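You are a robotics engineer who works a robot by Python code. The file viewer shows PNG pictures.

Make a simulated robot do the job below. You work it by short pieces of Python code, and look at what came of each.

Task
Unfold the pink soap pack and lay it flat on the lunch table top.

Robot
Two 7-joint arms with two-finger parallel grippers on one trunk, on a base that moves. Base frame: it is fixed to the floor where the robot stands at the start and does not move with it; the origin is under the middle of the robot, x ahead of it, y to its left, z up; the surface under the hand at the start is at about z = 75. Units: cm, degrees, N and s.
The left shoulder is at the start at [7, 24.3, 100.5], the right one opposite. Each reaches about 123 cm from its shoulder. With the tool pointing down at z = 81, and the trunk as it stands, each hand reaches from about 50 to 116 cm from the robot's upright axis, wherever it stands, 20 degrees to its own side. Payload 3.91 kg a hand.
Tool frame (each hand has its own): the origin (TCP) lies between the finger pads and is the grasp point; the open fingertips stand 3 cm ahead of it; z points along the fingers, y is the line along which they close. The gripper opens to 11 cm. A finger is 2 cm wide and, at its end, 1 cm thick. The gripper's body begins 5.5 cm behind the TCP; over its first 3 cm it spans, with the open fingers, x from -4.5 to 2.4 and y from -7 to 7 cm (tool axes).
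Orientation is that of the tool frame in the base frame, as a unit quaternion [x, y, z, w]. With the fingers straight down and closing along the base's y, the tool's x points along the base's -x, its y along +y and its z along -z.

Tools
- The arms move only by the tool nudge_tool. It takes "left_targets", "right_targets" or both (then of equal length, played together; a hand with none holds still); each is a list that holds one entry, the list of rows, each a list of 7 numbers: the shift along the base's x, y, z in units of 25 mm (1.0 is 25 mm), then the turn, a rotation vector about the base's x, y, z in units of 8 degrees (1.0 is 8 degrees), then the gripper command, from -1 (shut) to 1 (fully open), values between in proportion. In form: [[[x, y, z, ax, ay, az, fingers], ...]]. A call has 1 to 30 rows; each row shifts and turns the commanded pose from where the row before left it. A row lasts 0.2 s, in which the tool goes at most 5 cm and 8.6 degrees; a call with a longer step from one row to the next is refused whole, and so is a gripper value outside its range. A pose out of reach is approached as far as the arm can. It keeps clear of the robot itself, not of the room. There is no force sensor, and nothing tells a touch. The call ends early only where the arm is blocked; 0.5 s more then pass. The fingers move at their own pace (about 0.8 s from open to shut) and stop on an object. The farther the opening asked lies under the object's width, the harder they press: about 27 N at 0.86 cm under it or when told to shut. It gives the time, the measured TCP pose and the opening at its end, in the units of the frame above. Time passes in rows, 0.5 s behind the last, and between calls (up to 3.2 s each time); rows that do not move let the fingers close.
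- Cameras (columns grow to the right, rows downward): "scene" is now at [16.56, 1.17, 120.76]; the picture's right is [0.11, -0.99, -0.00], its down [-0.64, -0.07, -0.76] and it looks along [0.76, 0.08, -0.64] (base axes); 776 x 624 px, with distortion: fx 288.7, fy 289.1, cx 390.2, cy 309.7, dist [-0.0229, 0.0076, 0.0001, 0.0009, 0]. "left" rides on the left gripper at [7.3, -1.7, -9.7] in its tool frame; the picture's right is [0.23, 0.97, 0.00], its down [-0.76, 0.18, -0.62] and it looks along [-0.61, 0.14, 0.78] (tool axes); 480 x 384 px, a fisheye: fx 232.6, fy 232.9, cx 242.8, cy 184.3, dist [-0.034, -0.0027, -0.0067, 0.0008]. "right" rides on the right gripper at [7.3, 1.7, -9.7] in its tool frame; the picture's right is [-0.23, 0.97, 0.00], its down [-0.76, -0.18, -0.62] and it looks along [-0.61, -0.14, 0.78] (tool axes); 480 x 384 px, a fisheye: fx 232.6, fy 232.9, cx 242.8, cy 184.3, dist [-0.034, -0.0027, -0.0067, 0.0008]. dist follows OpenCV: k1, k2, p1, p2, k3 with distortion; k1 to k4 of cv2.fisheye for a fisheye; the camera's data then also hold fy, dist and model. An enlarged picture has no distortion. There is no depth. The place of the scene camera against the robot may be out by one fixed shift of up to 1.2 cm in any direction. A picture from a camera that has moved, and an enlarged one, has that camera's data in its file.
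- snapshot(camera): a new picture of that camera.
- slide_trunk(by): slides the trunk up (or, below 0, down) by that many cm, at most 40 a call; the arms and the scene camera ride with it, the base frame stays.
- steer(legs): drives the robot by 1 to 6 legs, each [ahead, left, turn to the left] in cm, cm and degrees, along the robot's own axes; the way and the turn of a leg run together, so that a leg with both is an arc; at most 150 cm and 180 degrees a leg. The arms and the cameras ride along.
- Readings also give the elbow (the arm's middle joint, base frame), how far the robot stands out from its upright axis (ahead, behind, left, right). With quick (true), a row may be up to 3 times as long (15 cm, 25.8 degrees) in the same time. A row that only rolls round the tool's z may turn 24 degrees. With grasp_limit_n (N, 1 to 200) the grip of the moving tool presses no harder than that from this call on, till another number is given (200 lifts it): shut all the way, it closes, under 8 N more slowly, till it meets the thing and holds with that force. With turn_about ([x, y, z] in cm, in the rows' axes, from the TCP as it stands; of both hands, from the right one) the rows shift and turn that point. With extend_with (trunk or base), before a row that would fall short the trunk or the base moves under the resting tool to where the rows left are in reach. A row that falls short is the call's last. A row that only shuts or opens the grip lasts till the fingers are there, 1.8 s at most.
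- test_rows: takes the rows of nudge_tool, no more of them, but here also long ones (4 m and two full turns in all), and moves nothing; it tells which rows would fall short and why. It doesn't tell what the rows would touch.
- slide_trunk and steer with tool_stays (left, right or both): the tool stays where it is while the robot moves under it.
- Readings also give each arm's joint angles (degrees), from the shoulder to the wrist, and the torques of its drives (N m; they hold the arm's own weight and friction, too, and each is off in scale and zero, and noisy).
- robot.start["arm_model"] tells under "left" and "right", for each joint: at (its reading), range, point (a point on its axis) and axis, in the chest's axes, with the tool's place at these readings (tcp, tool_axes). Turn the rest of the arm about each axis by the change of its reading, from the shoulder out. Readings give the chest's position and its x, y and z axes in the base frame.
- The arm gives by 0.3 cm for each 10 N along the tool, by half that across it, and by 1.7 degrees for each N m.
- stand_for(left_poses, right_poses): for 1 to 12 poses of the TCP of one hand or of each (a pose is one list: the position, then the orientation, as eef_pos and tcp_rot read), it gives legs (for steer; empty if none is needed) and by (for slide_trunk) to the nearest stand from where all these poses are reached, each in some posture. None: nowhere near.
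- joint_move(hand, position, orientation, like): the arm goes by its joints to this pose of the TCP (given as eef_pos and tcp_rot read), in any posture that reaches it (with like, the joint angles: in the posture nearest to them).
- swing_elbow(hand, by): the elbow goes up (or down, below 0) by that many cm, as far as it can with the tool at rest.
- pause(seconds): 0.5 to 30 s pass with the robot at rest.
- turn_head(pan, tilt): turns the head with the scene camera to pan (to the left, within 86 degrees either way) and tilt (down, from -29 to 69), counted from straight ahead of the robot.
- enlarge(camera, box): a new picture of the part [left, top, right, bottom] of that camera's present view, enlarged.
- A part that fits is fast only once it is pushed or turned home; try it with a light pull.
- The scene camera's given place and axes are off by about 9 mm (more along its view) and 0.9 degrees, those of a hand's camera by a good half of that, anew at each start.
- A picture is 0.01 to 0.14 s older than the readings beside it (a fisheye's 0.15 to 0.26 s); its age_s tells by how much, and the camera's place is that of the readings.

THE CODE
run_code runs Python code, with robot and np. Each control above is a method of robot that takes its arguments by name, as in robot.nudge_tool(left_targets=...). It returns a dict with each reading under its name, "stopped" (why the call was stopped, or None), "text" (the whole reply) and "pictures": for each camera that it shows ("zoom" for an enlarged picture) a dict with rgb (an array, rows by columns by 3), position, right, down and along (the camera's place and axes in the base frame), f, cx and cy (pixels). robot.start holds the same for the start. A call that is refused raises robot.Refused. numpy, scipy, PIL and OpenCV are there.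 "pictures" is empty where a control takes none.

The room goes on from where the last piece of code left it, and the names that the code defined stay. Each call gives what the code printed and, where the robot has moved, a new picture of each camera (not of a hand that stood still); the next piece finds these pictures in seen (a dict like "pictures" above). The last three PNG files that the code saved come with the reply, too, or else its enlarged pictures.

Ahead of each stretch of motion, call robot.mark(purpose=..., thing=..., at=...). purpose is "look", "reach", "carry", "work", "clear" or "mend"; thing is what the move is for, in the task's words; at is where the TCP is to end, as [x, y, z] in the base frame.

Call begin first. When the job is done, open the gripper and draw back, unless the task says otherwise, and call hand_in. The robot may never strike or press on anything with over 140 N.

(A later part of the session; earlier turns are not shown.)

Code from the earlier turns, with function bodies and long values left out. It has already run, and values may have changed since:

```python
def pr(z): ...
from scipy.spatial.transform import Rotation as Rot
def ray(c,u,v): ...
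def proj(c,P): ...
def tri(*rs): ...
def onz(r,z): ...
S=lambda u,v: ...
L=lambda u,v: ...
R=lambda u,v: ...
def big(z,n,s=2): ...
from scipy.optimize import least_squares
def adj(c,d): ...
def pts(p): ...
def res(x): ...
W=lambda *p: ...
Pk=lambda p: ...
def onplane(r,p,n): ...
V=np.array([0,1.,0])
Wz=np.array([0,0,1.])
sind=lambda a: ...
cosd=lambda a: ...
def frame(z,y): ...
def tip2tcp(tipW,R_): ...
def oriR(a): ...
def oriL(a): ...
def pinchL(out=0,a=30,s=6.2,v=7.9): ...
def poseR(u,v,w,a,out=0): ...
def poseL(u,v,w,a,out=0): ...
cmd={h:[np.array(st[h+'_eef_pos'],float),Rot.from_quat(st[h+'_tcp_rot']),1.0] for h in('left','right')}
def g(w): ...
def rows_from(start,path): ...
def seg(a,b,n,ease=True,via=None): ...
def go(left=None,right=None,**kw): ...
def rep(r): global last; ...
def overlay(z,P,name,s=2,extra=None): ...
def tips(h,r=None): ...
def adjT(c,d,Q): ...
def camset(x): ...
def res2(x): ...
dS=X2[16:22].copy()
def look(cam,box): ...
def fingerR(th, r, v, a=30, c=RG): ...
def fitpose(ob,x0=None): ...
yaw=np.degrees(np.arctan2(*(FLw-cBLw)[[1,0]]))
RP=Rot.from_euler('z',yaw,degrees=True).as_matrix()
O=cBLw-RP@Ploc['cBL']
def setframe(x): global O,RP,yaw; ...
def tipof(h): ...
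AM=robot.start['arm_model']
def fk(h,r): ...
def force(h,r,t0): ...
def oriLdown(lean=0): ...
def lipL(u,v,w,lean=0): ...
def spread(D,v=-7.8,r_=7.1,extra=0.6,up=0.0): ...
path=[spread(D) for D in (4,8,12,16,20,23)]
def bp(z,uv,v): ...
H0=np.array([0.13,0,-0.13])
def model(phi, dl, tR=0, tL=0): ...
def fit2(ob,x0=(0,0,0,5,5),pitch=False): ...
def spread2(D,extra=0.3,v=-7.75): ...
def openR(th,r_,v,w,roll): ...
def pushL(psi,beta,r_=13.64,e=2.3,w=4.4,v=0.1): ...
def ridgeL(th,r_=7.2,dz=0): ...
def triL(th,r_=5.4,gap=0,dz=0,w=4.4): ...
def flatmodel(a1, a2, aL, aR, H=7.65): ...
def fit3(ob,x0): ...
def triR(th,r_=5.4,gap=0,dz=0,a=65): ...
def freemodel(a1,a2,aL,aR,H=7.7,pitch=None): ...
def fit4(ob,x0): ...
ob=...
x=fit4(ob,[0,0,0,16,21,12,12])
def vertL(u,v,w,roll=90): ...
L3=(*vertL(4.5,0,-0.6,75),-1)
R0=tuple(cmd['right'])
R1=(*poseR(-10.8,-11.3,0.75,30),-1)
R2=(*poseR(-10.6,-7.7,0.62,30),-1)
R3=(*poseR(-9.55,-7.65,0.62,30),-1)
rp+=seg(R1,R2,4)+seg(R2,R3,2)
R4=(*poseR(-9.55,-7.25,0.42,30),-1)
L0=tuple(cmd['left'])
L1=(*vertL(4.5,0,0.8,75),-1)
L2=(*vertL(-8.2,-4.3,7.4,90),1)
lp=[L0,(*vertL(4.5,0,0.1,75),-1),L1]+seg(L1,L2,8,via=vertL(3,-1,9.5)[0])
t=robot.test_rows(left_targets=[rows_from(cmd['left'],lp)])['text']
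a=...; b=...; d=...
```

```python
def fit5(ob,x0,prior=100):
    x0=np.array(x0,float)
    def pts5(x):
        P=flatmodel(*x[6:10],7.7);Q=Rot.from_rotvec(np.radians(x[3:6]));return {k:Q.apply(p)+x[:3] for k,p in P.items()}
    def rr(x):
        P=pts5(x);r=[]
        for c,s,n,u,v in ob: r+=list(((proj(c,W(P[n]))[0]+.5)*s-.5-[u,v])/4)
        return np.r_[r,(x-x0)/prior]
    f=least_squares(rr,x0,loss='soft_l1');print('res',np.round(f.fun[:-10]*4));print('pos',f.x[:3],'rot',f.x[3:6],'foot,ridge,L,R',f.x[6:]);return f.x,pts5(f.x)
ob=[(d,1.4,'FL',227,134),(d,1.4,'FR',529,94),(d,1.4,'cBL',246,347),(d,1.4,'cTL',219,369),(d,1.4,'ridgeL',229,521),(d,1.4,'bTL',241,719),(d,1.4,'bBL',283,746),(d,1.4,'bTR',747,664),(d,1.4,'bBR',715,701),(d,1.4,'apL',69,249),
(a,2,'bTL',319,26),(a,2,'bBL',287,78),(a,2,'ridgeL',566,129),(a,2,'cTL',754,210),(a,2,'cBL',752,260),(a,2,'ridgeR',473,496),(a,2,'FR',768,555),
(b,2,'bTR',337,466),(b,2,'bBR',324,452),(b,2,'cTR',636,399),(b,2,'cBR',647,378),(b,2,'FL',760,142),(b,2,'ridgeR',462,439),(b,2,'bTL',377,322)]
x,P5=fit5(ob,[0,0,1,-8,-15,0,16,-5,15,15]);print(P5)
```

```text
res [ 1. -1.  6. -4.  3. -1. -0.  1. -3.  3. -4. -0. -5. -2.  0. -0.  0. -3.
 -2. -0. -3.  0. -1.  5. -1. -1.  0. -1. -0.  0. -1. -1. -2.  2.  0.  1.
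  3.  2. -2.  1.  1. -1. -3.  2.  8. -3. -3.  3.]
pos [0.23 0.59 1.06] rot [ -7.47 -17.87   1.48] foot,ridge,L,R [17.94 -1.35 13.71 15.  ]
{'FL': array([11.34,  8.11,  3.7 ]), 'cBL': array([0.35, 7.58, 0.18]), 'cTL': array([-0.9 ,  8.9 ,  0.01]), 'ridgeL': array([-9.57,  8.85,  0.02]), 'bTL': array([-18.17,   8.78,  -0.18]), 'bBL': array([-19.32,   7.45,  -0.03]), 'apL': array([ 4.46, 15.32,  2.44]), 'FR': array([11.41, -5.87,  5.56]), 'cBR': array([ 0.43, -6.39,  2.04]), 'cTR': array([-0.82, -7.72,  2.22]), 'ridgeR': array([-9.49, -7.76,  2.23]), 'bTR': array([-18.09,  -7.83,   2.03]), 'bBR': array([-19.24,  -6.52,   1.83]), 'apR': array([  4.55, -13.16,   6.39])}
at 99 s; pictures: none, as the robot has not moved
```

```python
lp=[(*vertL(-9.55,-4.45,z_),1) for z_ in (0.95,0.65,0.4)]
robot.mark(purpose='work',thing='pink soap pack',at=[float(v) for v in lp[-1][0]])
t0L=np.array(last['left_joint torques']);t0R=np.array(last['right_joint torques'])
r=go(lp)
print(force('left',last,t0L),force('right',last,t0R))
b=look('right',[60,10,420,250]);d=look('scene',[355,255,555,405]);a=look('left',[20,0,460,260])
Q5={k:W(v) for k,v in P5.items()}
overlay(a,Q5,'a');overlay(b,Q5,'b');overlay(d,Q5,'c',1.4)
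```

```text
stopped None t 100.3
left tcp [57.91 -8.4  79.35] err [-0.1   0.17  0.59] rot [ 0.01 -0.16  0.05] tip(pack) [-9.62 -4.27  0.99] w 10.94 
   elbow [58.12, 40.93, 107.46] q [98.6, 22.1, -100.5, 118.6, 93.1, -79.8, 12.6] tq [41.05, 1.29, 21.16, 5.76, -0.07, 0.47, 0.44]
right tcp [ 58.65 -13.95  77.35] err [-0.02 -0.03  0.07] rot [-0.37 -0.03 -0.18] tip(pack) [-9.56 -7.28  0.47] w 0.01 
   elbow [31.41, -71.25, 89.07] q [63.1, 64.0, -74.4, 125.1, 121.4, -46.2, 123.0] tq [29.25, 9.75, 23.01, 2.86, 1.82, 0.45, -0.04]
(array([-0.05,  0.42, -0.97]), array([-1.6 ,  1.66,  0.46, -1.67,  0.23,  0.13, -0.13])) (array([-0.53,  2.36,  1.98]), array([ 0.9 , -0.45,  0.1 , -0.3 , -0.02, -0.07,  0.03]))
at 100 s; pictures: scene, left, a.png, b.png, c.png
```

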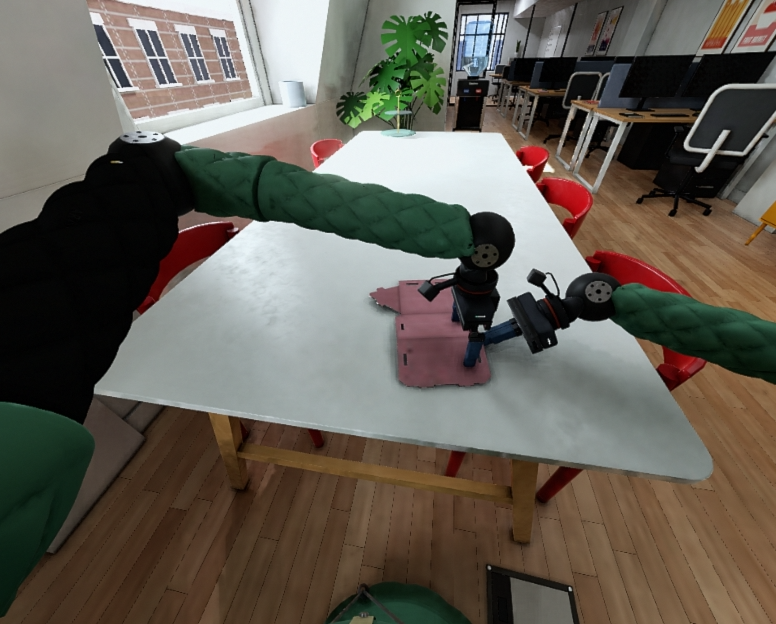

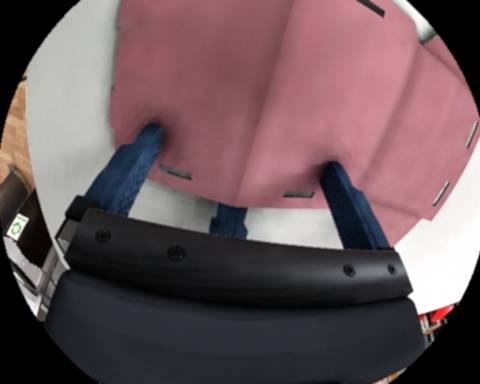

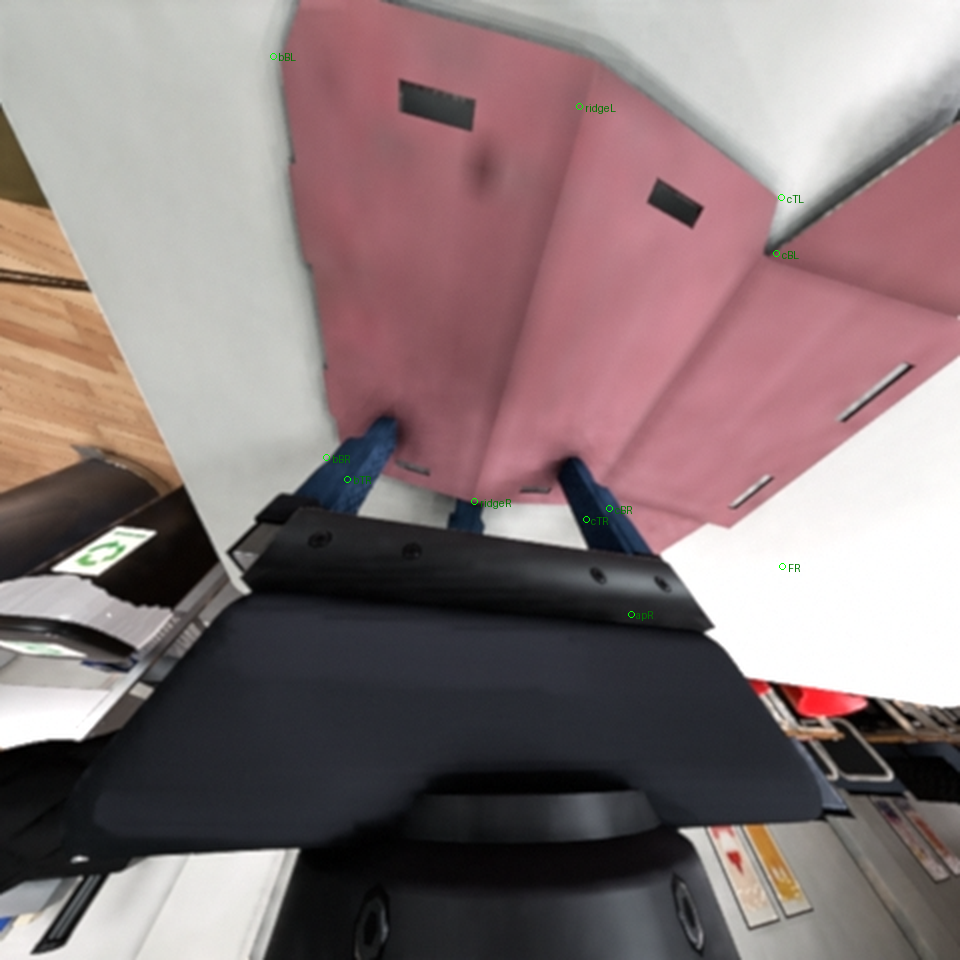

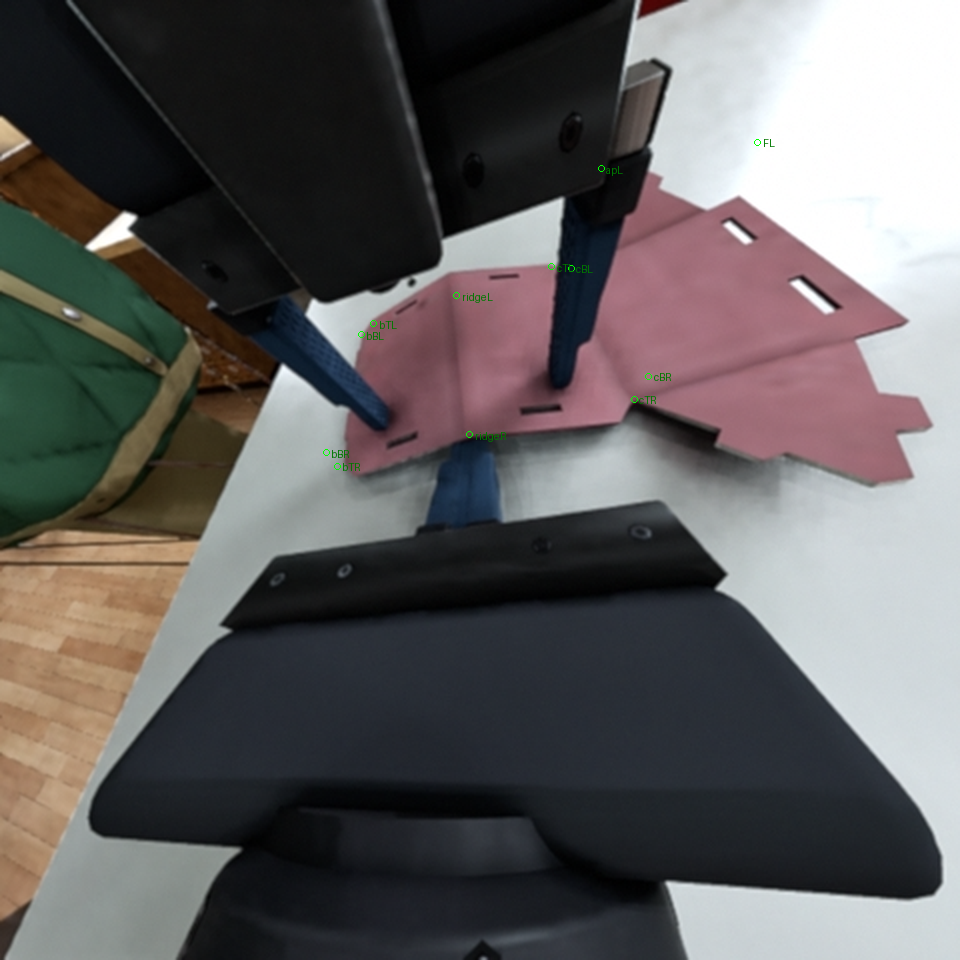

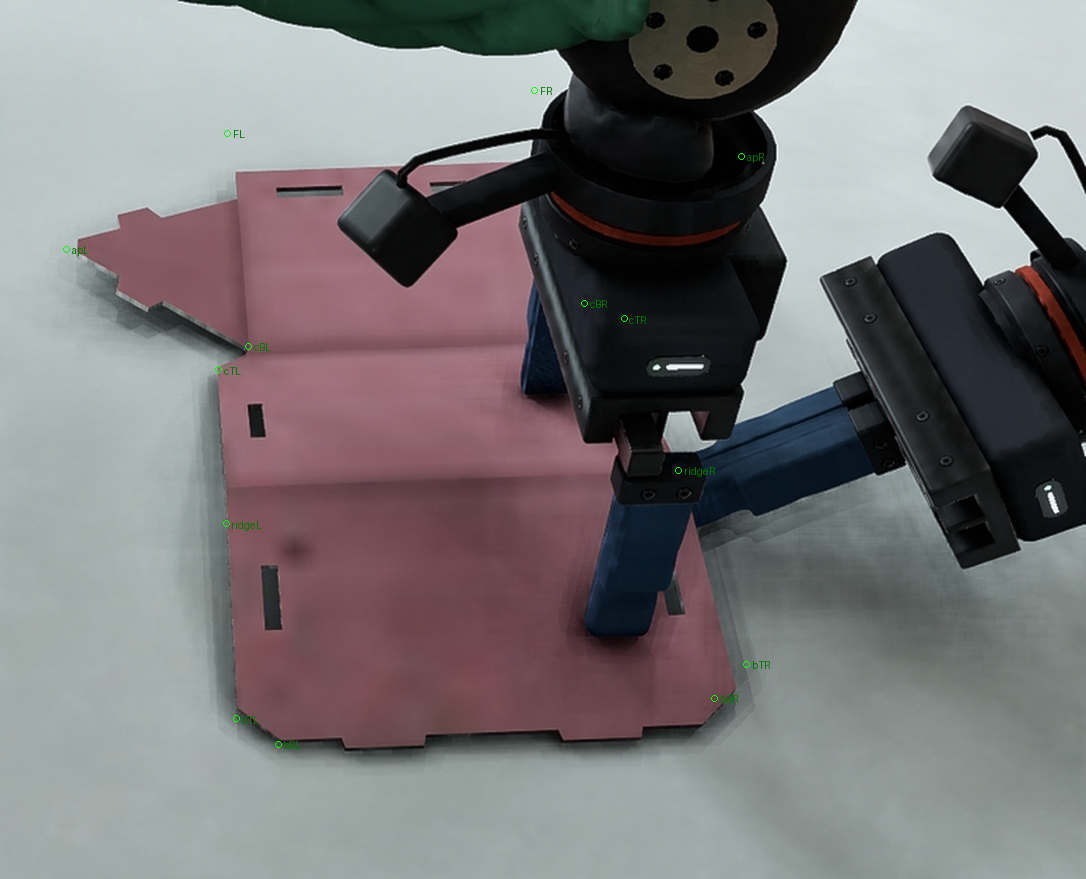

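```python
ob=[(d,1.4,'FL',236,172),(d,1.4,'cBL',246,354),(d,1.4,'cTL',217,368),(d,1.4,'ridgeL',226,488),(d,1.4,'bTL',238,711),(d,1.4,'bBL',282,740),(d,1.4,'bTR',735,690),(d,1.4,'bBR',703,724),(d,1.4,'apL',78,247),
(a,2,'bBL',282,53),(a,2,'ridgeL',599,60),(a,2,'cTL',779,200),(a,2,'cBL',767,255),(a,2,'ridgeR',476,503),(a,2,'FR',729,529),
(b,2,'bTR',354,475),(b,2,'bBR',342,461),(b,2,'cTR',618,423),(b,2,'cBR',634,401),(b,2,'FL',739,196),(b,2,'FR',907,320),(b,2,'ridgeR',466,439),(b,2,'ridgeL',451,272),(b,2,'apR',893,481)]
x,P5=fit5(ob,[0,0,0.3,-2,-7,0,17,-20,15,15]);print({k:P5[k] for k in('ridgeL','ridgeR','bBR','bBL','cBR','cBL','FR','FL')})
```

```text
res [ 2. -3.  4.  0.  2.  3. -2.  3. -4. -1. -6.  1.  3. -0.  3. -0. -2. -0.
 -3.  2.  5.  0.  2. -4. -1. -0. -2. -1.  0.  1.  1.  0.  3.  2.  1. -1.
 -3.  1. -2.  1.  0.  2.  4. -2.  0.  1.  1.  2.]
pos [0.04 0.5  0.04] rot [-1.51 -8.1   0.2 ] foot,ridge,L,R [ 19.2  -21.97  14.69  15.79]
{'ridgeL': array([-9.54,  8.91,  1.74]), 'ridgeR': array([-9.51, -7.84,  2.18]), 'bBR': array([-19.14,  -6.57,   0.31]), 'bBL': array([-19.16,   7.52,  -0.06]), 'cBR': array([ 0.22, -6.54,  0.24]), 'cBL': array([ 0.2 ,  7.55, -0.13]), 'FR': array([11.65, -6.48,  1.87]), 'FL': array([11.63,  7.61,  1.5 ])}
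at 100 s; pictures: none, as the robot has not moved
```

```python
L0=tuple(cmd['left']);L1=(*vertL(-9.5,-4.45,2.6),1);L2=(*vertL(-6.5,-3.5,7.0),1)
robot.mark(purpose='work',thing='pink soap pack',at=[float(v) for v in L2[0]])
r=go(seg(L0,L1,3,ease=False)+seg(L1,L2,5,via=vertL(-9.2,-4.3,6)[0]))
b=look('right',[60,10,420,250]);d=look('scene',[355,255,555,405]);a=look('left',[60,20,440,260])
big(a,'a');big(b,'b');big(d,'c',1.4)
```

```text
stopped None t 102.4
left tcp [60.86 -7.01 85.63] err [-0.06  0.24  0.27] rot [0.   0.   0.05] tip(pack) [-6.53 -3.25  7.27] w 11.0 
   elbow [56.65, 42.66, 110.27] q [102.0, 24.0, -97.0, 115.9, 98.4, -83.3, 7.8] tq [46.25, 0.63, 22.07, 2.58, 0.01, 0.41, 0.53]
right tcp [ 58.65 -13.92  77.43] err [-0.02  0.    0.15] rot [-0.19  0.02 -0.25] tip(pack) [-9.56 -7.25  0.56] w 0.01 
   elbow [31.37, -71.46, 89.02] q [63.1, 64.0, -74.2, 125.1, 121.7, -46.2, 123.0] tq [27.16, 12.37, 21.24, 0.83, 1.17, 0.09, -0.03]
at 102 s; pictures: scene, left, a.png, b.png, c.png
```

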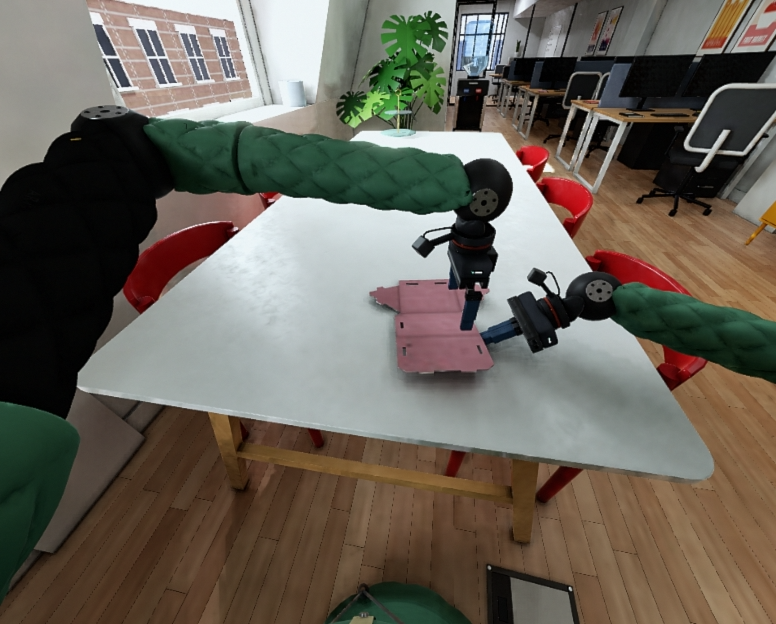

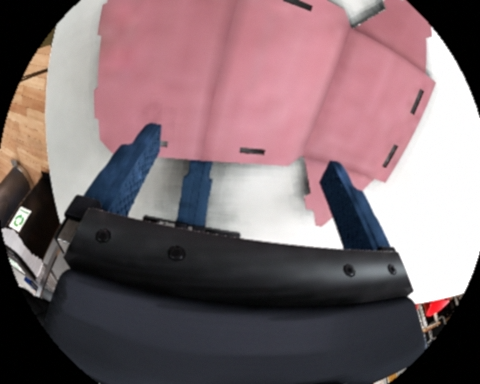

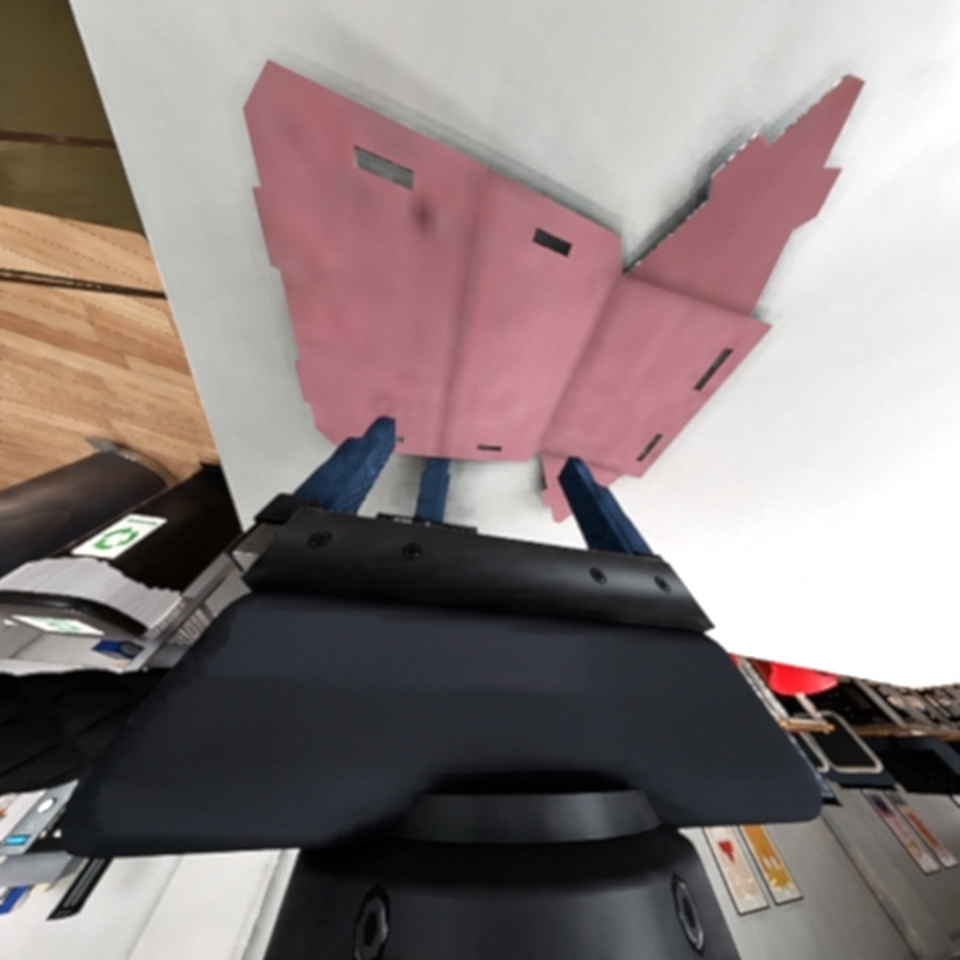

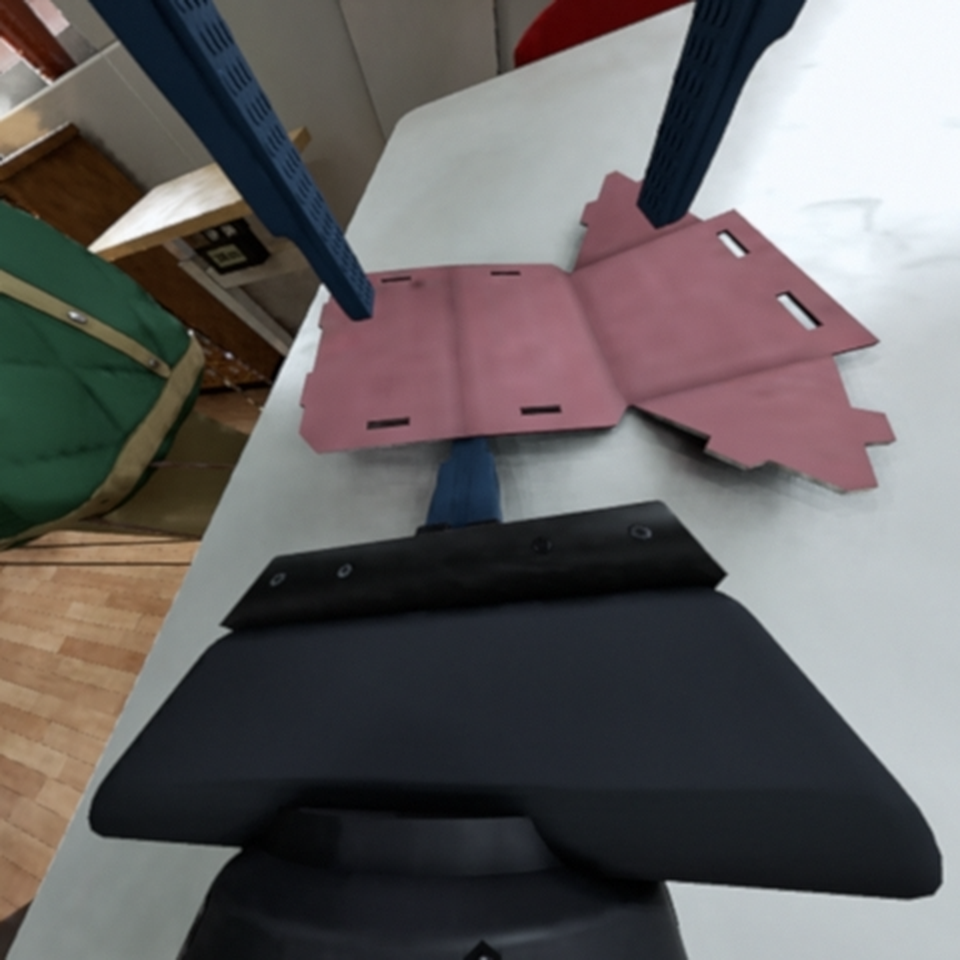

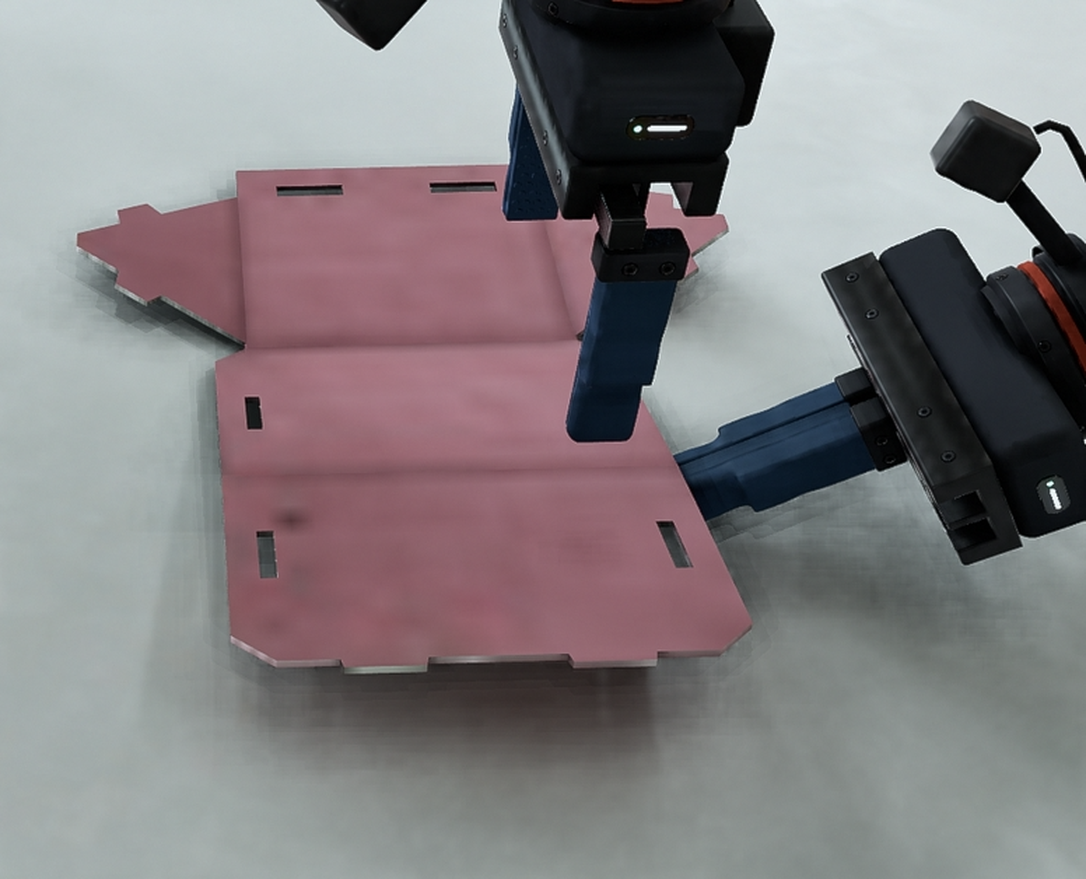

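```python
import inspect
print(O,yaw)
s=robot.snapshot(camera='scene')
print(s.keys())
from PIL import Image
Image.fromarray(s['pictures']['scene']['rgb']).save('s.png')
```

```text
[66.95 -2.98 75.36] 7.00487002372725
dict_keys(['stopped', 'text', 'taken', 'pictures'])
at 102 s; pictures: s.png
```

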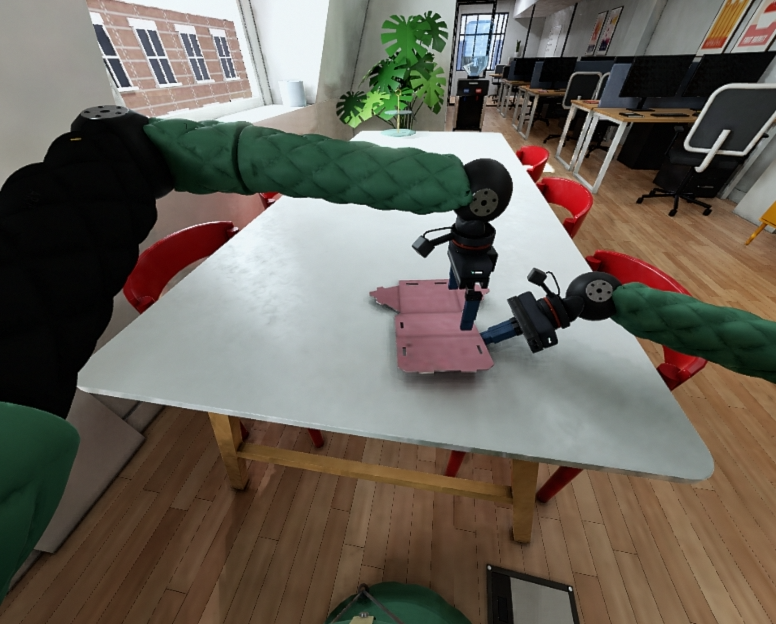

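```python
a=look('left',[60,20,440,260]);b=look('right',[60,10,420,250]);d=look('scene',[355,255,555,405])
big(a,'a',2);big(b,'b',2);big(d,'d',1.4)
print(a['rgb'].shape,b['rgb'].shape,d['rgb'].shape)
print(tipof('left'),tipof('right'))
print(last['text'])
```

```text
(480, 480, 3) (480, 480, 3) (628, 776, 3)
[-6.53 -3.25  7.27] [-9.56 -7.25  0.56]
clock: 102.4
left_eef_pos: [60.86, -7.01, 85.63]
left_tcp_rot: [0.662, 0.749, 0.0, 0.0]
left_gripper_width: 11.0
left_joint angles: [102.0, 24.0, -97.0, 115.9, 98.4, -83.3, 7.8]
left_joint torques: [46.25, 0.63, 22.07, 2.58, 0.01, 0.41, 0.53]
left_elbow: [56.65, 42.66, 110.27]
right_eef_pos: [58.65, -13.92, 77.43]
right_tcp_rot: [0.576, 0.648, 0.331, -0.373]
right_gripper_width: 0.01
right_joint angles: [63.1, 64.0, -74.2, 125.1, 121.7, -46.2, 123.0]
right_joint torques: [27.16, 12.37, 21.24, 0.83, 1.17, 0.09, -0.03]
right_elbow: [31.37, -71.46, 89.02]
left joints allow a turn about the tool's z of: [180.0, -200.0]
trunk travel left (down, up): [-45.0, 49.0]
robot x, y, heading: [0.14, 0.2, 0.1]
stands out: [68.0, 27.0, 50.3, 80.2]
chest position: [0.81, -0.25, 100.23]
chest axes: [[1.0, 0.0, -0.0089], [0.0001, 1.0, 0.0025], [0.0089, -0.0025, 1.0]]
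head pan, tilt: [6.3, 39.6]
at 102 s; pictures: a.png, b.png, d.png
```

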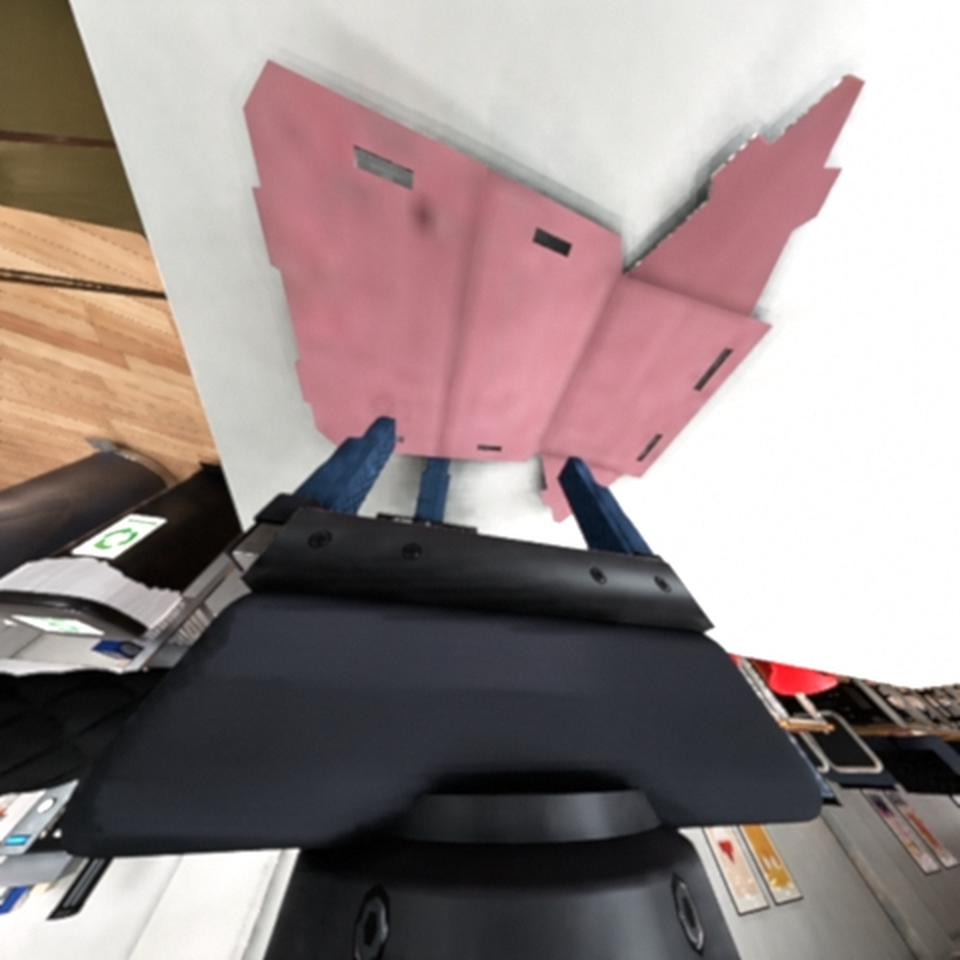

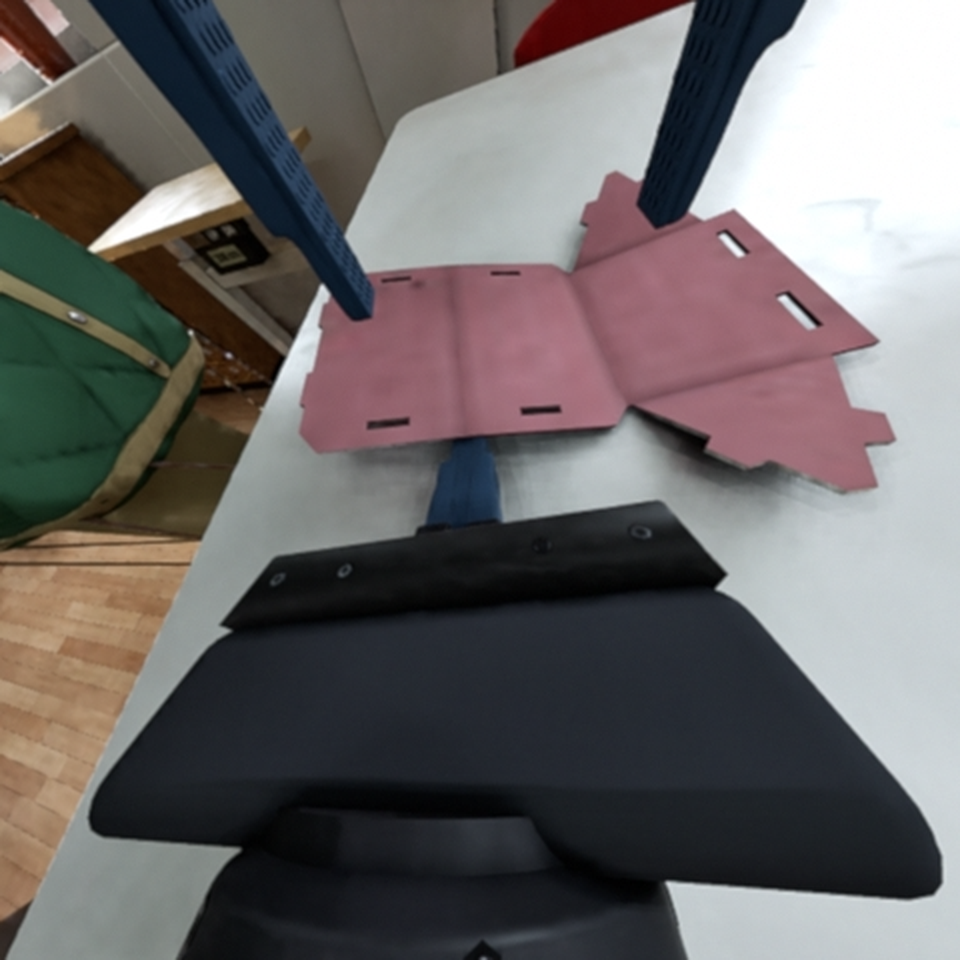

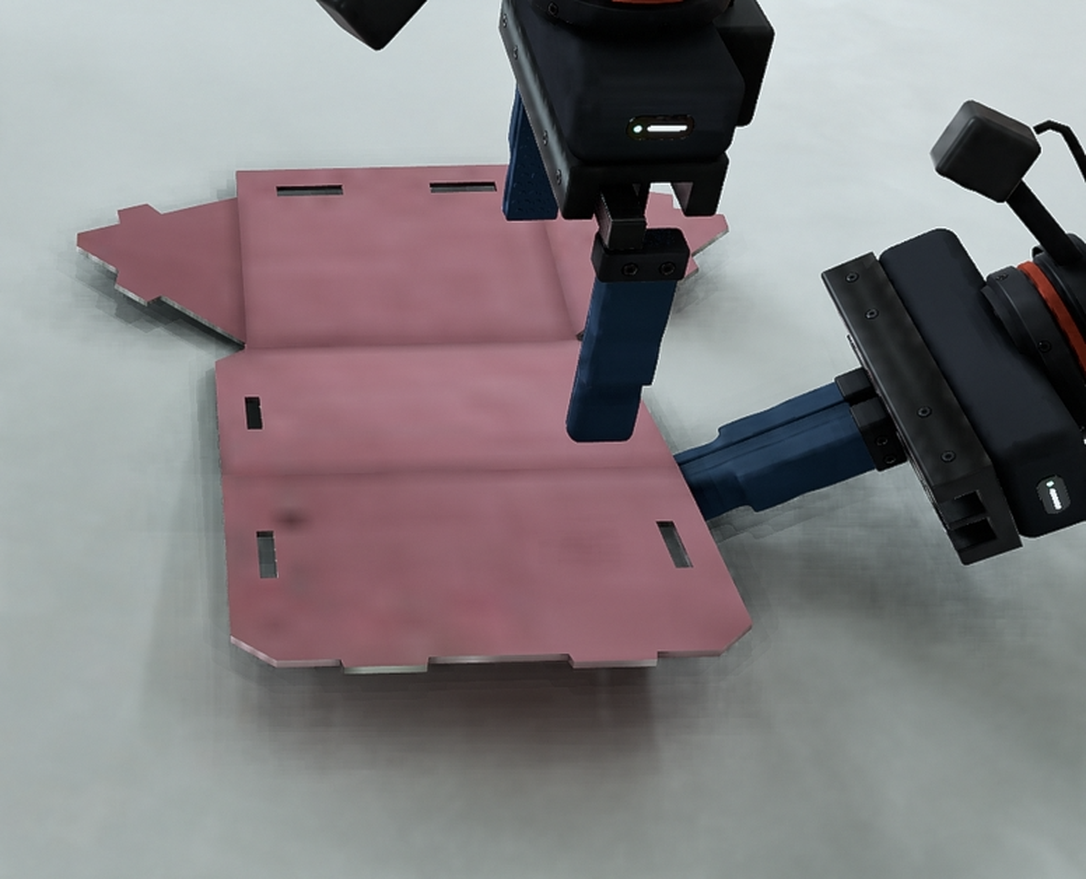

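```python
ob=[(a,2,'bTL',268,61),(a,2,'bBL',244,107),(a,2,'cTL',621,236),(a,2,'apL',855,78),(a,2,'FL',771,323),(a,2,'FR',641,476),(a,2,'apR',560,520),(a,2,'cTR',529,460),
(b,2,'bTR',318,451),(b,2,'bBR',299,430),(b,2,'cTR',618,425),(b,2,'FR',879,341),(b,2,'FL',733,210),(b,2,'apR',862,487),(b,2,'apL',613,172),(b,2,'cTL',556,265),
(d,1.4,'FL',237,171),(d,1.4,'cTL',216,362),(d,1.4,'apL',77,240),(d,1.4,'bTL',231,636),(d,1.4,'bBL',275,661),(d,1.4,'bBR',722,651),(d,1.4,'bTR',751,626),(d,1.4,'apR',727,222)]
x,P=fit5(ob,[0,0.5,0,0,0,0,17,0,15,15])
for k,p in P.items(): print(k,np.round(p,2))
```

```text
res [ 1.  2.  1.  2.  0.  2.  4. -6.  3.  2. -1.  3. -3.  3. -5.  2. -1.  1.
  2.  3. -2. -1. -2.  1. -1. -0.  2.  2. -4.  3. -5. -1.  1.  3. -0.  1.
 -2.  2. -5. -1. -6. -3. -1. -1.  1. -1.  7.  1.]
pos [ 0.07  0.64 -0.02] rot [ 0.05 -4.66 -0.34] foot,ridge,L,R [17.11 -1.75 13.19 15.91]
FL [11.79  7.62  0.94]
cBL [ 0.28  7.69 -0.01]
cTL [-0.93  9.03  0.26]
ridgeL [-9.4   9.08  2.13]
bTL [-17.85   9.12   3.73]
bBL [-18.99   7.8    3.94]
apL [ 5.1  15.03  2.15]
FR [11.71 -6.48  0.92]
cBR [ 0.2  -6.41 -0.02]
cTR [-1.03 -7.73  0.25]
ridgeR [-9.5  -7.68  2.11]
bTR [-17.95  -7.64   3.71]
bBR [-19.07  -6.3    3.93]
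apR [  4.91 -13.71   2.48]
at 102 s; pictures: none, as the robot has not moved
```

```python
setframe([0.07,0.64,0,0,0,-0.34])
def fkq(h,q):
    m=AM[h];q=np.array(q)-m['at'];pt=np.array(m['point'],float);ax=np.array(m['axis'],float);t=np.array(m['tcp'],float);ta=np.array(m['tool_axes'],float)
    for i in range(7):
        Rr=Rot.from_rotvec(ax[i]/np.linalg.norm(ax[i])*np.radians(q[i]))
        if i<6:
            pt[i+1:]=Rr.apply(pt[i+1:]-pt[i])+pt[i];ax[i+1:]=Rr.apply(ax[i+1:])
        t=Rr.apply(t-pt[i])+pt[i];ta=Rr.apply(ta)
    C=np.array(last['chest axes']).T;c=np.array(last['chest position'])
    return C@t+c,Rot.from_matrix(C@ta.T),pt@C.T+c
def ik(h,p,Q,q0):
    rg=np.array(AM[h]['range'],float);q0=np.clip(q0,rg[:,0]+1.1,rg[:,1]-1.1)
    def r(q):
        t,R_,_=fkq(h,q);return np.r_[t-p,np.degrees((R_*Q.inv()).as_rotvec())*0.5,(q-q0)*0.004]
    f=least_squares(r,q0,bounds=(rg[:,0]+1,rg[:,1]-1));return f.x,np.linalg.norm(f.fun[:6]),fkq(h,f.x)[2]
def BF(phi,H=(0.13,0,-0.17)):
    Ry=Rot.from_rotvec([0,-np.radians(phi),0]);return Ry,np.array(H,float)
def bpt(B,u,v,n): return B[1]+B[0].apply([u-0.13,v,n])
def gripR(B,psi,side,u=9.0,v=-1.0,n=0,out=0):
    z=np.array([-cosd(psi),sind(psi),0]);y=np.array([0,0,side*1.0])
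    Q=frame(B[0].apply(z),B[0].apply(y));tip=W(bpt(B,*(np.array([u,v,n])-out*z)))
    return tip2tcp(tip,Q),Q
np.set_printoptions(precision=2,suppress=True,linewidth=170)
q0=np.array(last['right_joint angles'])
for psi in (35,45,55):
  for side in (1,-1):
    q=q0
    for phi,H in((30,(0.13,0,-0.17)),(20,(0.13,0,3)),(5,(0.13,0,8))):
        p,Q=gripR(BF(phi,H),psi,side)
        q,e,pt=ik('right',p,Q,q)
        print(psi,side,phi,'x',RP.T@Q.apply([1,0,0]),'q',np.round(q),'e',round(e,2),'elbow',np.round(pt[3]),'wrist',np.round(pt[5]))
```

```text
frame [66.94 -2.34 75.36] 6.66487002372725
35 1 30 x [-0.5  -0.82 -0.29] q [  63.   24.  -57.   76.  129. -110.  -12.] e 0.01 elbow [ 53. -43.  79.] wrist [ 92. -13.  89.]
35 1 20 x [-0.54 -0.82 -0.2 ] q [  64.   22.  -57.   72.  136. -113.   -6.] e 0.0 elbow [ 54. -42.  79.] wrist [ 94. -13.  88.]
35 1 5 x [-0.57 -0.82 -0.05] q [  64.   21.  -58.   68.  149. -114.    6.] e 0.0 elbow [ 54. -41.  79.] wrist [ 95. -13.  86.]
35 -1 30 x [0.5  0.82 0.29] q [ 79.  29. -84.  76. 146. -99. 155.] e 0.0 elbow [ 55. -47.  91.] wrist [ 92. -13.  89.]
35 -1 20 x [0.54 0.82 0.2 ] q [  78.   27.  -85.   72.  153. -104.  161.] e 0.0 elbow [ 56. -46.  91.] wrist [ 94. -13.  88.]
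35 -1 5 x [0.57 0.82 0.05] q [  77.   25.  -84.   68.  163. -108.  171.] e 0.49 elbow [ 56. -44.  90.] wrist [ 95. -13.  86.]
45 1 30 x [-0.61 -0.71 -0.35] q [  60.   27.  -54.   80.  130. -101.  -11.] e 0.01 elbow [ 51. -46.  77.] wrist [ 90. -16.  87.]
45 1 20 x [-0.66 -0.71 -0.24] q [  61.   25.  -54.   76.  137. -103.   -4.] e 0.0 elbow [ 52. -45.  77.] wrist [ 92. -16.  87.]
45 1 5 x [-0.7  -0.71 -0.06] q [  61.   24.  -55.   73.  147. -104.    8.] e 0.0 elbow [ 52. -43.  77.] wrist [ 93. -16.  85.]
45 -1 30 x [0.61 0.71 0.35] q [ 76.  32. -82.  80. 147. -90. 156.] e 0.0 elbow [ 53. -50.  89.] wrist [ 90. -16.  87.]
45 -1 20 x [0.66 0.71 0.24] q [ 76.  31. -82.  76. 154. -94. 163.] e 0.0 elbow [ 54. -49.  89.] wrist [ 92. -16.  87.]
45 -1 5 x [0.7  0.71 0.06] q [ 76.  29. -83.  73. 163. -98. 171.] e 1.13 elbow [ 55. -48.  89.] wrist [ 93. -16.  85.]
55 1 30 x [-0.71 -0.57 -0.41] q [ 56.  29. -51.  84. 131. -92. -10.] e 0.01 elbow [ 49. -48.  75.] wrist [ 88. -19.  86.]
55 1 20 x [-0.77 -0.57 -0.28] q [ 57.  28. -51.  81. 136. -94.  -3.] e 0.0 elbow [ 49. -47.  75.] wrist [ 89. -19.  86.]
55 1 5 x [-0.82 -0.57 -0.07] q [ 58.  27. -52.  79. 145. -94.   9.] e 0.0 elbow [ 50. -46.  76.] wrist [ 91. -19.  85.]
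55 -1 30 x [0.71 0.57 0.41] q [ 73.  36. -79.  84. 149. -81. 157.] e 0.0 elbow [ 51. -53.  87.] wrist [ 88. -19.  86.]
55 -1 20 x [0.77 0.57 0.28] q [ 73.  34. -79.  81. 155. -84. 163.] e 0.0 elbow [ 52. -52.  87.] wrist [ 89. -19.  86.]
55 -1 5 x [0.82 0.57 0.07] q [ 74.  33. -81.  78. 163. -87. 171.] e 1.63 elbow [ 52. -51.  88.] wrist [ 91. -19.  85.]
at 102 s; pictures: none, as the robot has not moved
```

```python
S_=adj(s['pictures']['scene'],dS)
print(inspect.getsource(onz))
for px in [(712,470),(690,425),(640,340),(585,250),(540,190),(80,385)]:
    print(px,onz(S_,*px,75.03) if True else '')
def predict(h,path,q):
    out=[]
    for p,Q,_ in path:
        q,e,pt=ik(h,p,Q,q);out.append((q.copy(),e,pt[3],pt[5]))
    return out
def entryR(theta,phi,o,ins,psi=42,vc=-3.0,gap=0):
    # lower finger's inner face passes under the lip's far edge at v=vc; base pitched theta, tool plane pitched phi
    Bb=BF(theta);Bt=BF(phi);z=Bt[0].apply([-cosd(psi),sind(psi),0]);n=Bt[0].apply([0,0,1])
    e=bpt(Bb,11.72,vc,-0.15);Q=frame(z,n)
    return tip2tcp(W(e+ins*z+(o/2-gap)*n),Q),Q,g(o)
def lowest(h,wp):
    p,Q,gr=wp;o=(gr+1)*5.5
    P=[[x,y,-5.5+dz] for x in(-4.5,2.4) for y in(-7,7) for dz in(0,-3)]
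    T=[[x,s*(o/2+1),3] for x in(-1,1) for s in(-1,1)]
    C=[[7.3+dx,(1.7 if h=='right' else -1.7)+dy,-9.7+dz] for dx in(-2,3) for dy in(-2.5,2.5) for dz in(-3,1)]
    return [round(float((p+Q.apply(X))[:,2].min()-75.03),2) for X in(P,T,C)]
r0=tuple(cmd['right'])
r1=(*poseR(-9.6,-11.0,1.0,30),-1)
stage=entryR(17,28,9,-4,gap=-1.5)
mid=W(-2,-22,11)
path=seg(r0,r1,3)+seg(r1,stage,20,via=W(2,-26,16))
pr_=predict('right',path,np.array(last['right_joint angles']))
for wp,(q,e,el,wr) in zip(path,pr_): print(np.round(Pk(wp[0]),1),np.round(q),round(e,2),np.round(el),np.round(wr),lowest('right',wp))
print(robot.test_rows(right_targets=[rows_from(r0,path)])['text'])
```

```text
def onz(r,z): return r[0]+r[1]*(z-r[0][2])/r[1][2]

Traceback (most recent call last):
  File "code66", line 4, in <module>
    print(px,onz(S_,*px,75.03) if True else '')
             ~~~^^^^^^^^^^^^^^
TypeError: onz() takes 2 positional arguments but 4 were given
at 102 s; pictures: none, as the robot has not moved
```

```python
for px in [(712,470),(690,425),(640,340),(585,250),(540,190),(80,385)]:
    try: print(px,onz(ray(S_,*px),75.03))
    except Exception as e: print(e)
def predict(h,path,q):
    out=[]
    for p,Q,_ in path:
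        q,e,pt=ik(h,p,Q,q);out.append((q.copy(),e,pt[3],pt[5]))
    return out
def entryR(theta,phi,o,ins,psi=42,vc=-3.0,gap=0):
    # lower finger's inner face passes under the lip's far edge at v=vc; base pitched theta, tool plane pitched phi
    Bb=BF(theta);Bt=BF(phi);z=Bt[0].apply([-cosd(psi),sind(psi),0]);n=Bt[0].apply([0,0,1])
    e=bpt(Bb,11.72,vc,-0.15);Q=frame(z,n)
    return tip2tcp(W(e+ins*z+(o/2-gap)*n),Q),Q,g(o)
def lowest(h,wp):
    p,Q,gr=wp;o=(gr+1)*5.5
    P=[[x,y,-5.5+dz] for x in(-4.5,2.4) for y in(-7,7) for dz in(0,-3)]
    T=[[x,s*(o/2+1),3] for x in(-1,1) for s in(-1,1)]
    C=[[7.3+dx,(1.7 if h=='right' else -1.7)+dy,-9.7+dz] for dx in(-2,3) for dy in(-2.5,2.5) for dz in(-3,1)]
    return [round(float((p+Q.apply(X))[:,2].min()-75.03),2) for X in(P,T,C)]
r0=tuple(cmd['right'])
r1=(*poseR(-9.6,-11.6,1.0,30),-1)
stage=entryR(17,28,9,-4,gap=-1.5)
path=seg(r0,r1,3)+seg(r1,stage,20,via=W(2,-26,16))
pr_=predict('right',path,np.array(last['right_joint angles']))
for wp,(q,e,el,wr) in zip(path,pr_): print(np.round(Pk(wp[0]),1),np.round(q),round(e,2),np.round(el),np.round(wr),lowest('right',wp))
print(robot.test_rows(right_targets=[rows_from(r0,path)])['text'])
```

```text
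(712, 470) [ 37.18 -41.37  75.03]
(690, 425) [ 43.93 -42.8   75.03]
(640, 340) [ 62.53 -44.93  75.03]
(585, 250) [100.45 -48.67  75.03]
(540, 190) [155.32 -50.63  75.03]
(80, 385) [41.26 62.49 75.03]
[ -9.6 -11.6   2.1] [ 62.  64. -74. 123. 123. -47. 121.] 0.0 [ 31. -72.  89.] [ 61. -31.  87.] [1.27, 0.06, 11.36]
[ -9.6 -13.1   2.3] [ 62.  65. -73. 123. 125. -48. 119.] 0.0 [ 30. -72.  89.] [ 61. -33.  87.] [1.51, 0.29, 11.6]
[ -9.6 -14.2   2.5] [ 62.  66. -73. 123. 126. -49. 118.] 0.0 [ 29. -73.  89.] [ 61. -34.  87.] [1.68, 0.46, 11.77]
[ -8.9 -14.8   3.3] [ 61.  66. -71. 122. 128. -50. 113.] 0.0 [ 29. -73.  89.] [ 62. -35.  88.] [1.94, 1.22, 12.37]
[ -8.1 -15.6   4.2] [ 60.  66. -69. 120. 131. -52. 106.] 0.0 [ 29. -72.  89.] [ 63. -35.  88.] [2.24, 2.09, 13.04]
[ -7.2 -16.4   5.1] [ 60.  65. -67. 118. 134. -55. 100.] 0.0 [ 30. -72.  88.] [ 65. -36.  89.] [2.56, 3.03, 13.73]
[ -6.1 -17.1   6.2] [ 59.  64. -65. 116. 137. -58.  92.] 0.0 [ 30. -72.  88.] [ 66. -37.  89.] [2.88, 3.99, 14.4]
[ -4.9 -17.7   7.2] [ 58.  63. -63. 113. 139. -61.  85.] 0.0 [ 31. -71.  87.] [ 68. -38.  90.] [3.21, 4.91, 15.01]
[ -3.7 -18.3   8.2] [ 58.  62. -61. 110. 141. -65.  78.] 0.0 [ 32. -70.  86.] [ 70. -38.  90.] [3.54, 5.75, 15.51]
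[ -2.3 -18.6   9.2] [ 57.  59. -59. 107. 143. -69.  70.] 0.0 [ 33. -69.  85.] [ 72. -38.  90.] [3.87, 6.48, 15.89]
[ -1.  -18.8  10. ] [ 57.  57. -57. 104. 144. -73.  63.] 0.0 [ 35. -68.  85.] [ 75. -38.  91.] [4.22, 7.08, 16.12]
[  0.4 -18.8  10.7] [ 57.  54. -56. 101. 145. -77.  56.] 0.0 [ 37. -67.  84.] [ 77. -38.  91.] [4.57, 7.51, 16.2]
[  1.9 -18.5  11.3] [ 58.  51. -55.  98. 145. -81.  49.] 0.0 [ 39. -65.  83.] [ 79. -37.  91.] [4.95, 7.79, 16.13]
[  3.3 -17.9  11.8] [ 58.  48. -54.  95. 145. -86.  43.] 0.0 [ 40. -63.  82.] [ 81. -36.  92.] [5.34, 7.91, 15.93]
[  4.7 -17.2  12.1] [ 59.  45. -53.  92. 144. -90.  36.] 0.0 [ 42. -61.  81.] [ 84. -34.  92.] [5.75, 7.9, 15.62]
[  6.  -16.3  12.2] [ 60.  42. -52.  89. 143. -94.  29.] 0.0 [ 44. -59.  81.] [ 86. -33.  92.] [6.17, 7.76, 15.21]
[  7.3 -15.1  12.2] [ 60.  39. -52.  86. 142. -97.  23.] 0.0 [ 46. -56.  81.] [ 88. -31.  92.] [6.58, 7.53, 14.73]
[  8.5 -13.9  12.2] [  61.   36.  -51.   83.  141. -100.   17.] 0.0 [ 48. -54.  80.] [ 89. -29.  92.] [6.97, 7.23, 14.21]
[  9.7 -12.6  12. ] [  62.   33.  -51.   80.  139. -103.   10.] 0.0 [ 49. -52.  80.] [ 91. -27.  93.] [6.98, 6.78, 13.42]
[ 10.7 -11.2  11.7] [  63.   31.  -51.   78.  137. -106.    5.] 0.0 [ 50. -50.  80.] [ 92. -25.  93.] [6.72, 6.25, 12.46]
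[11.6 -9.9 11.4] [  63.   29.  -51.   76.  135. -108.   -0.] 0.0 [ 52. -48.  80.] [ 93. -23.  93.] [6.49, 5.75, 11.6]
[12.4 -8.7 11.1] [  64.   27.  -51.   74.  134. -109.   -5.] 0.0 [ 52. -46.  80.] [ 94. -21.  93.] [6.29, 5.3, 10.85]
[13.  -7.7 10.8] [  64.   25.  -51.   73.  132. -111.   -9.] 0.0 [ 53. -45.  80.] [ 95. -20.  93.] [6.13, 4.93, 10.24]
every row is in reach
at 102 s; pictures: scene
```

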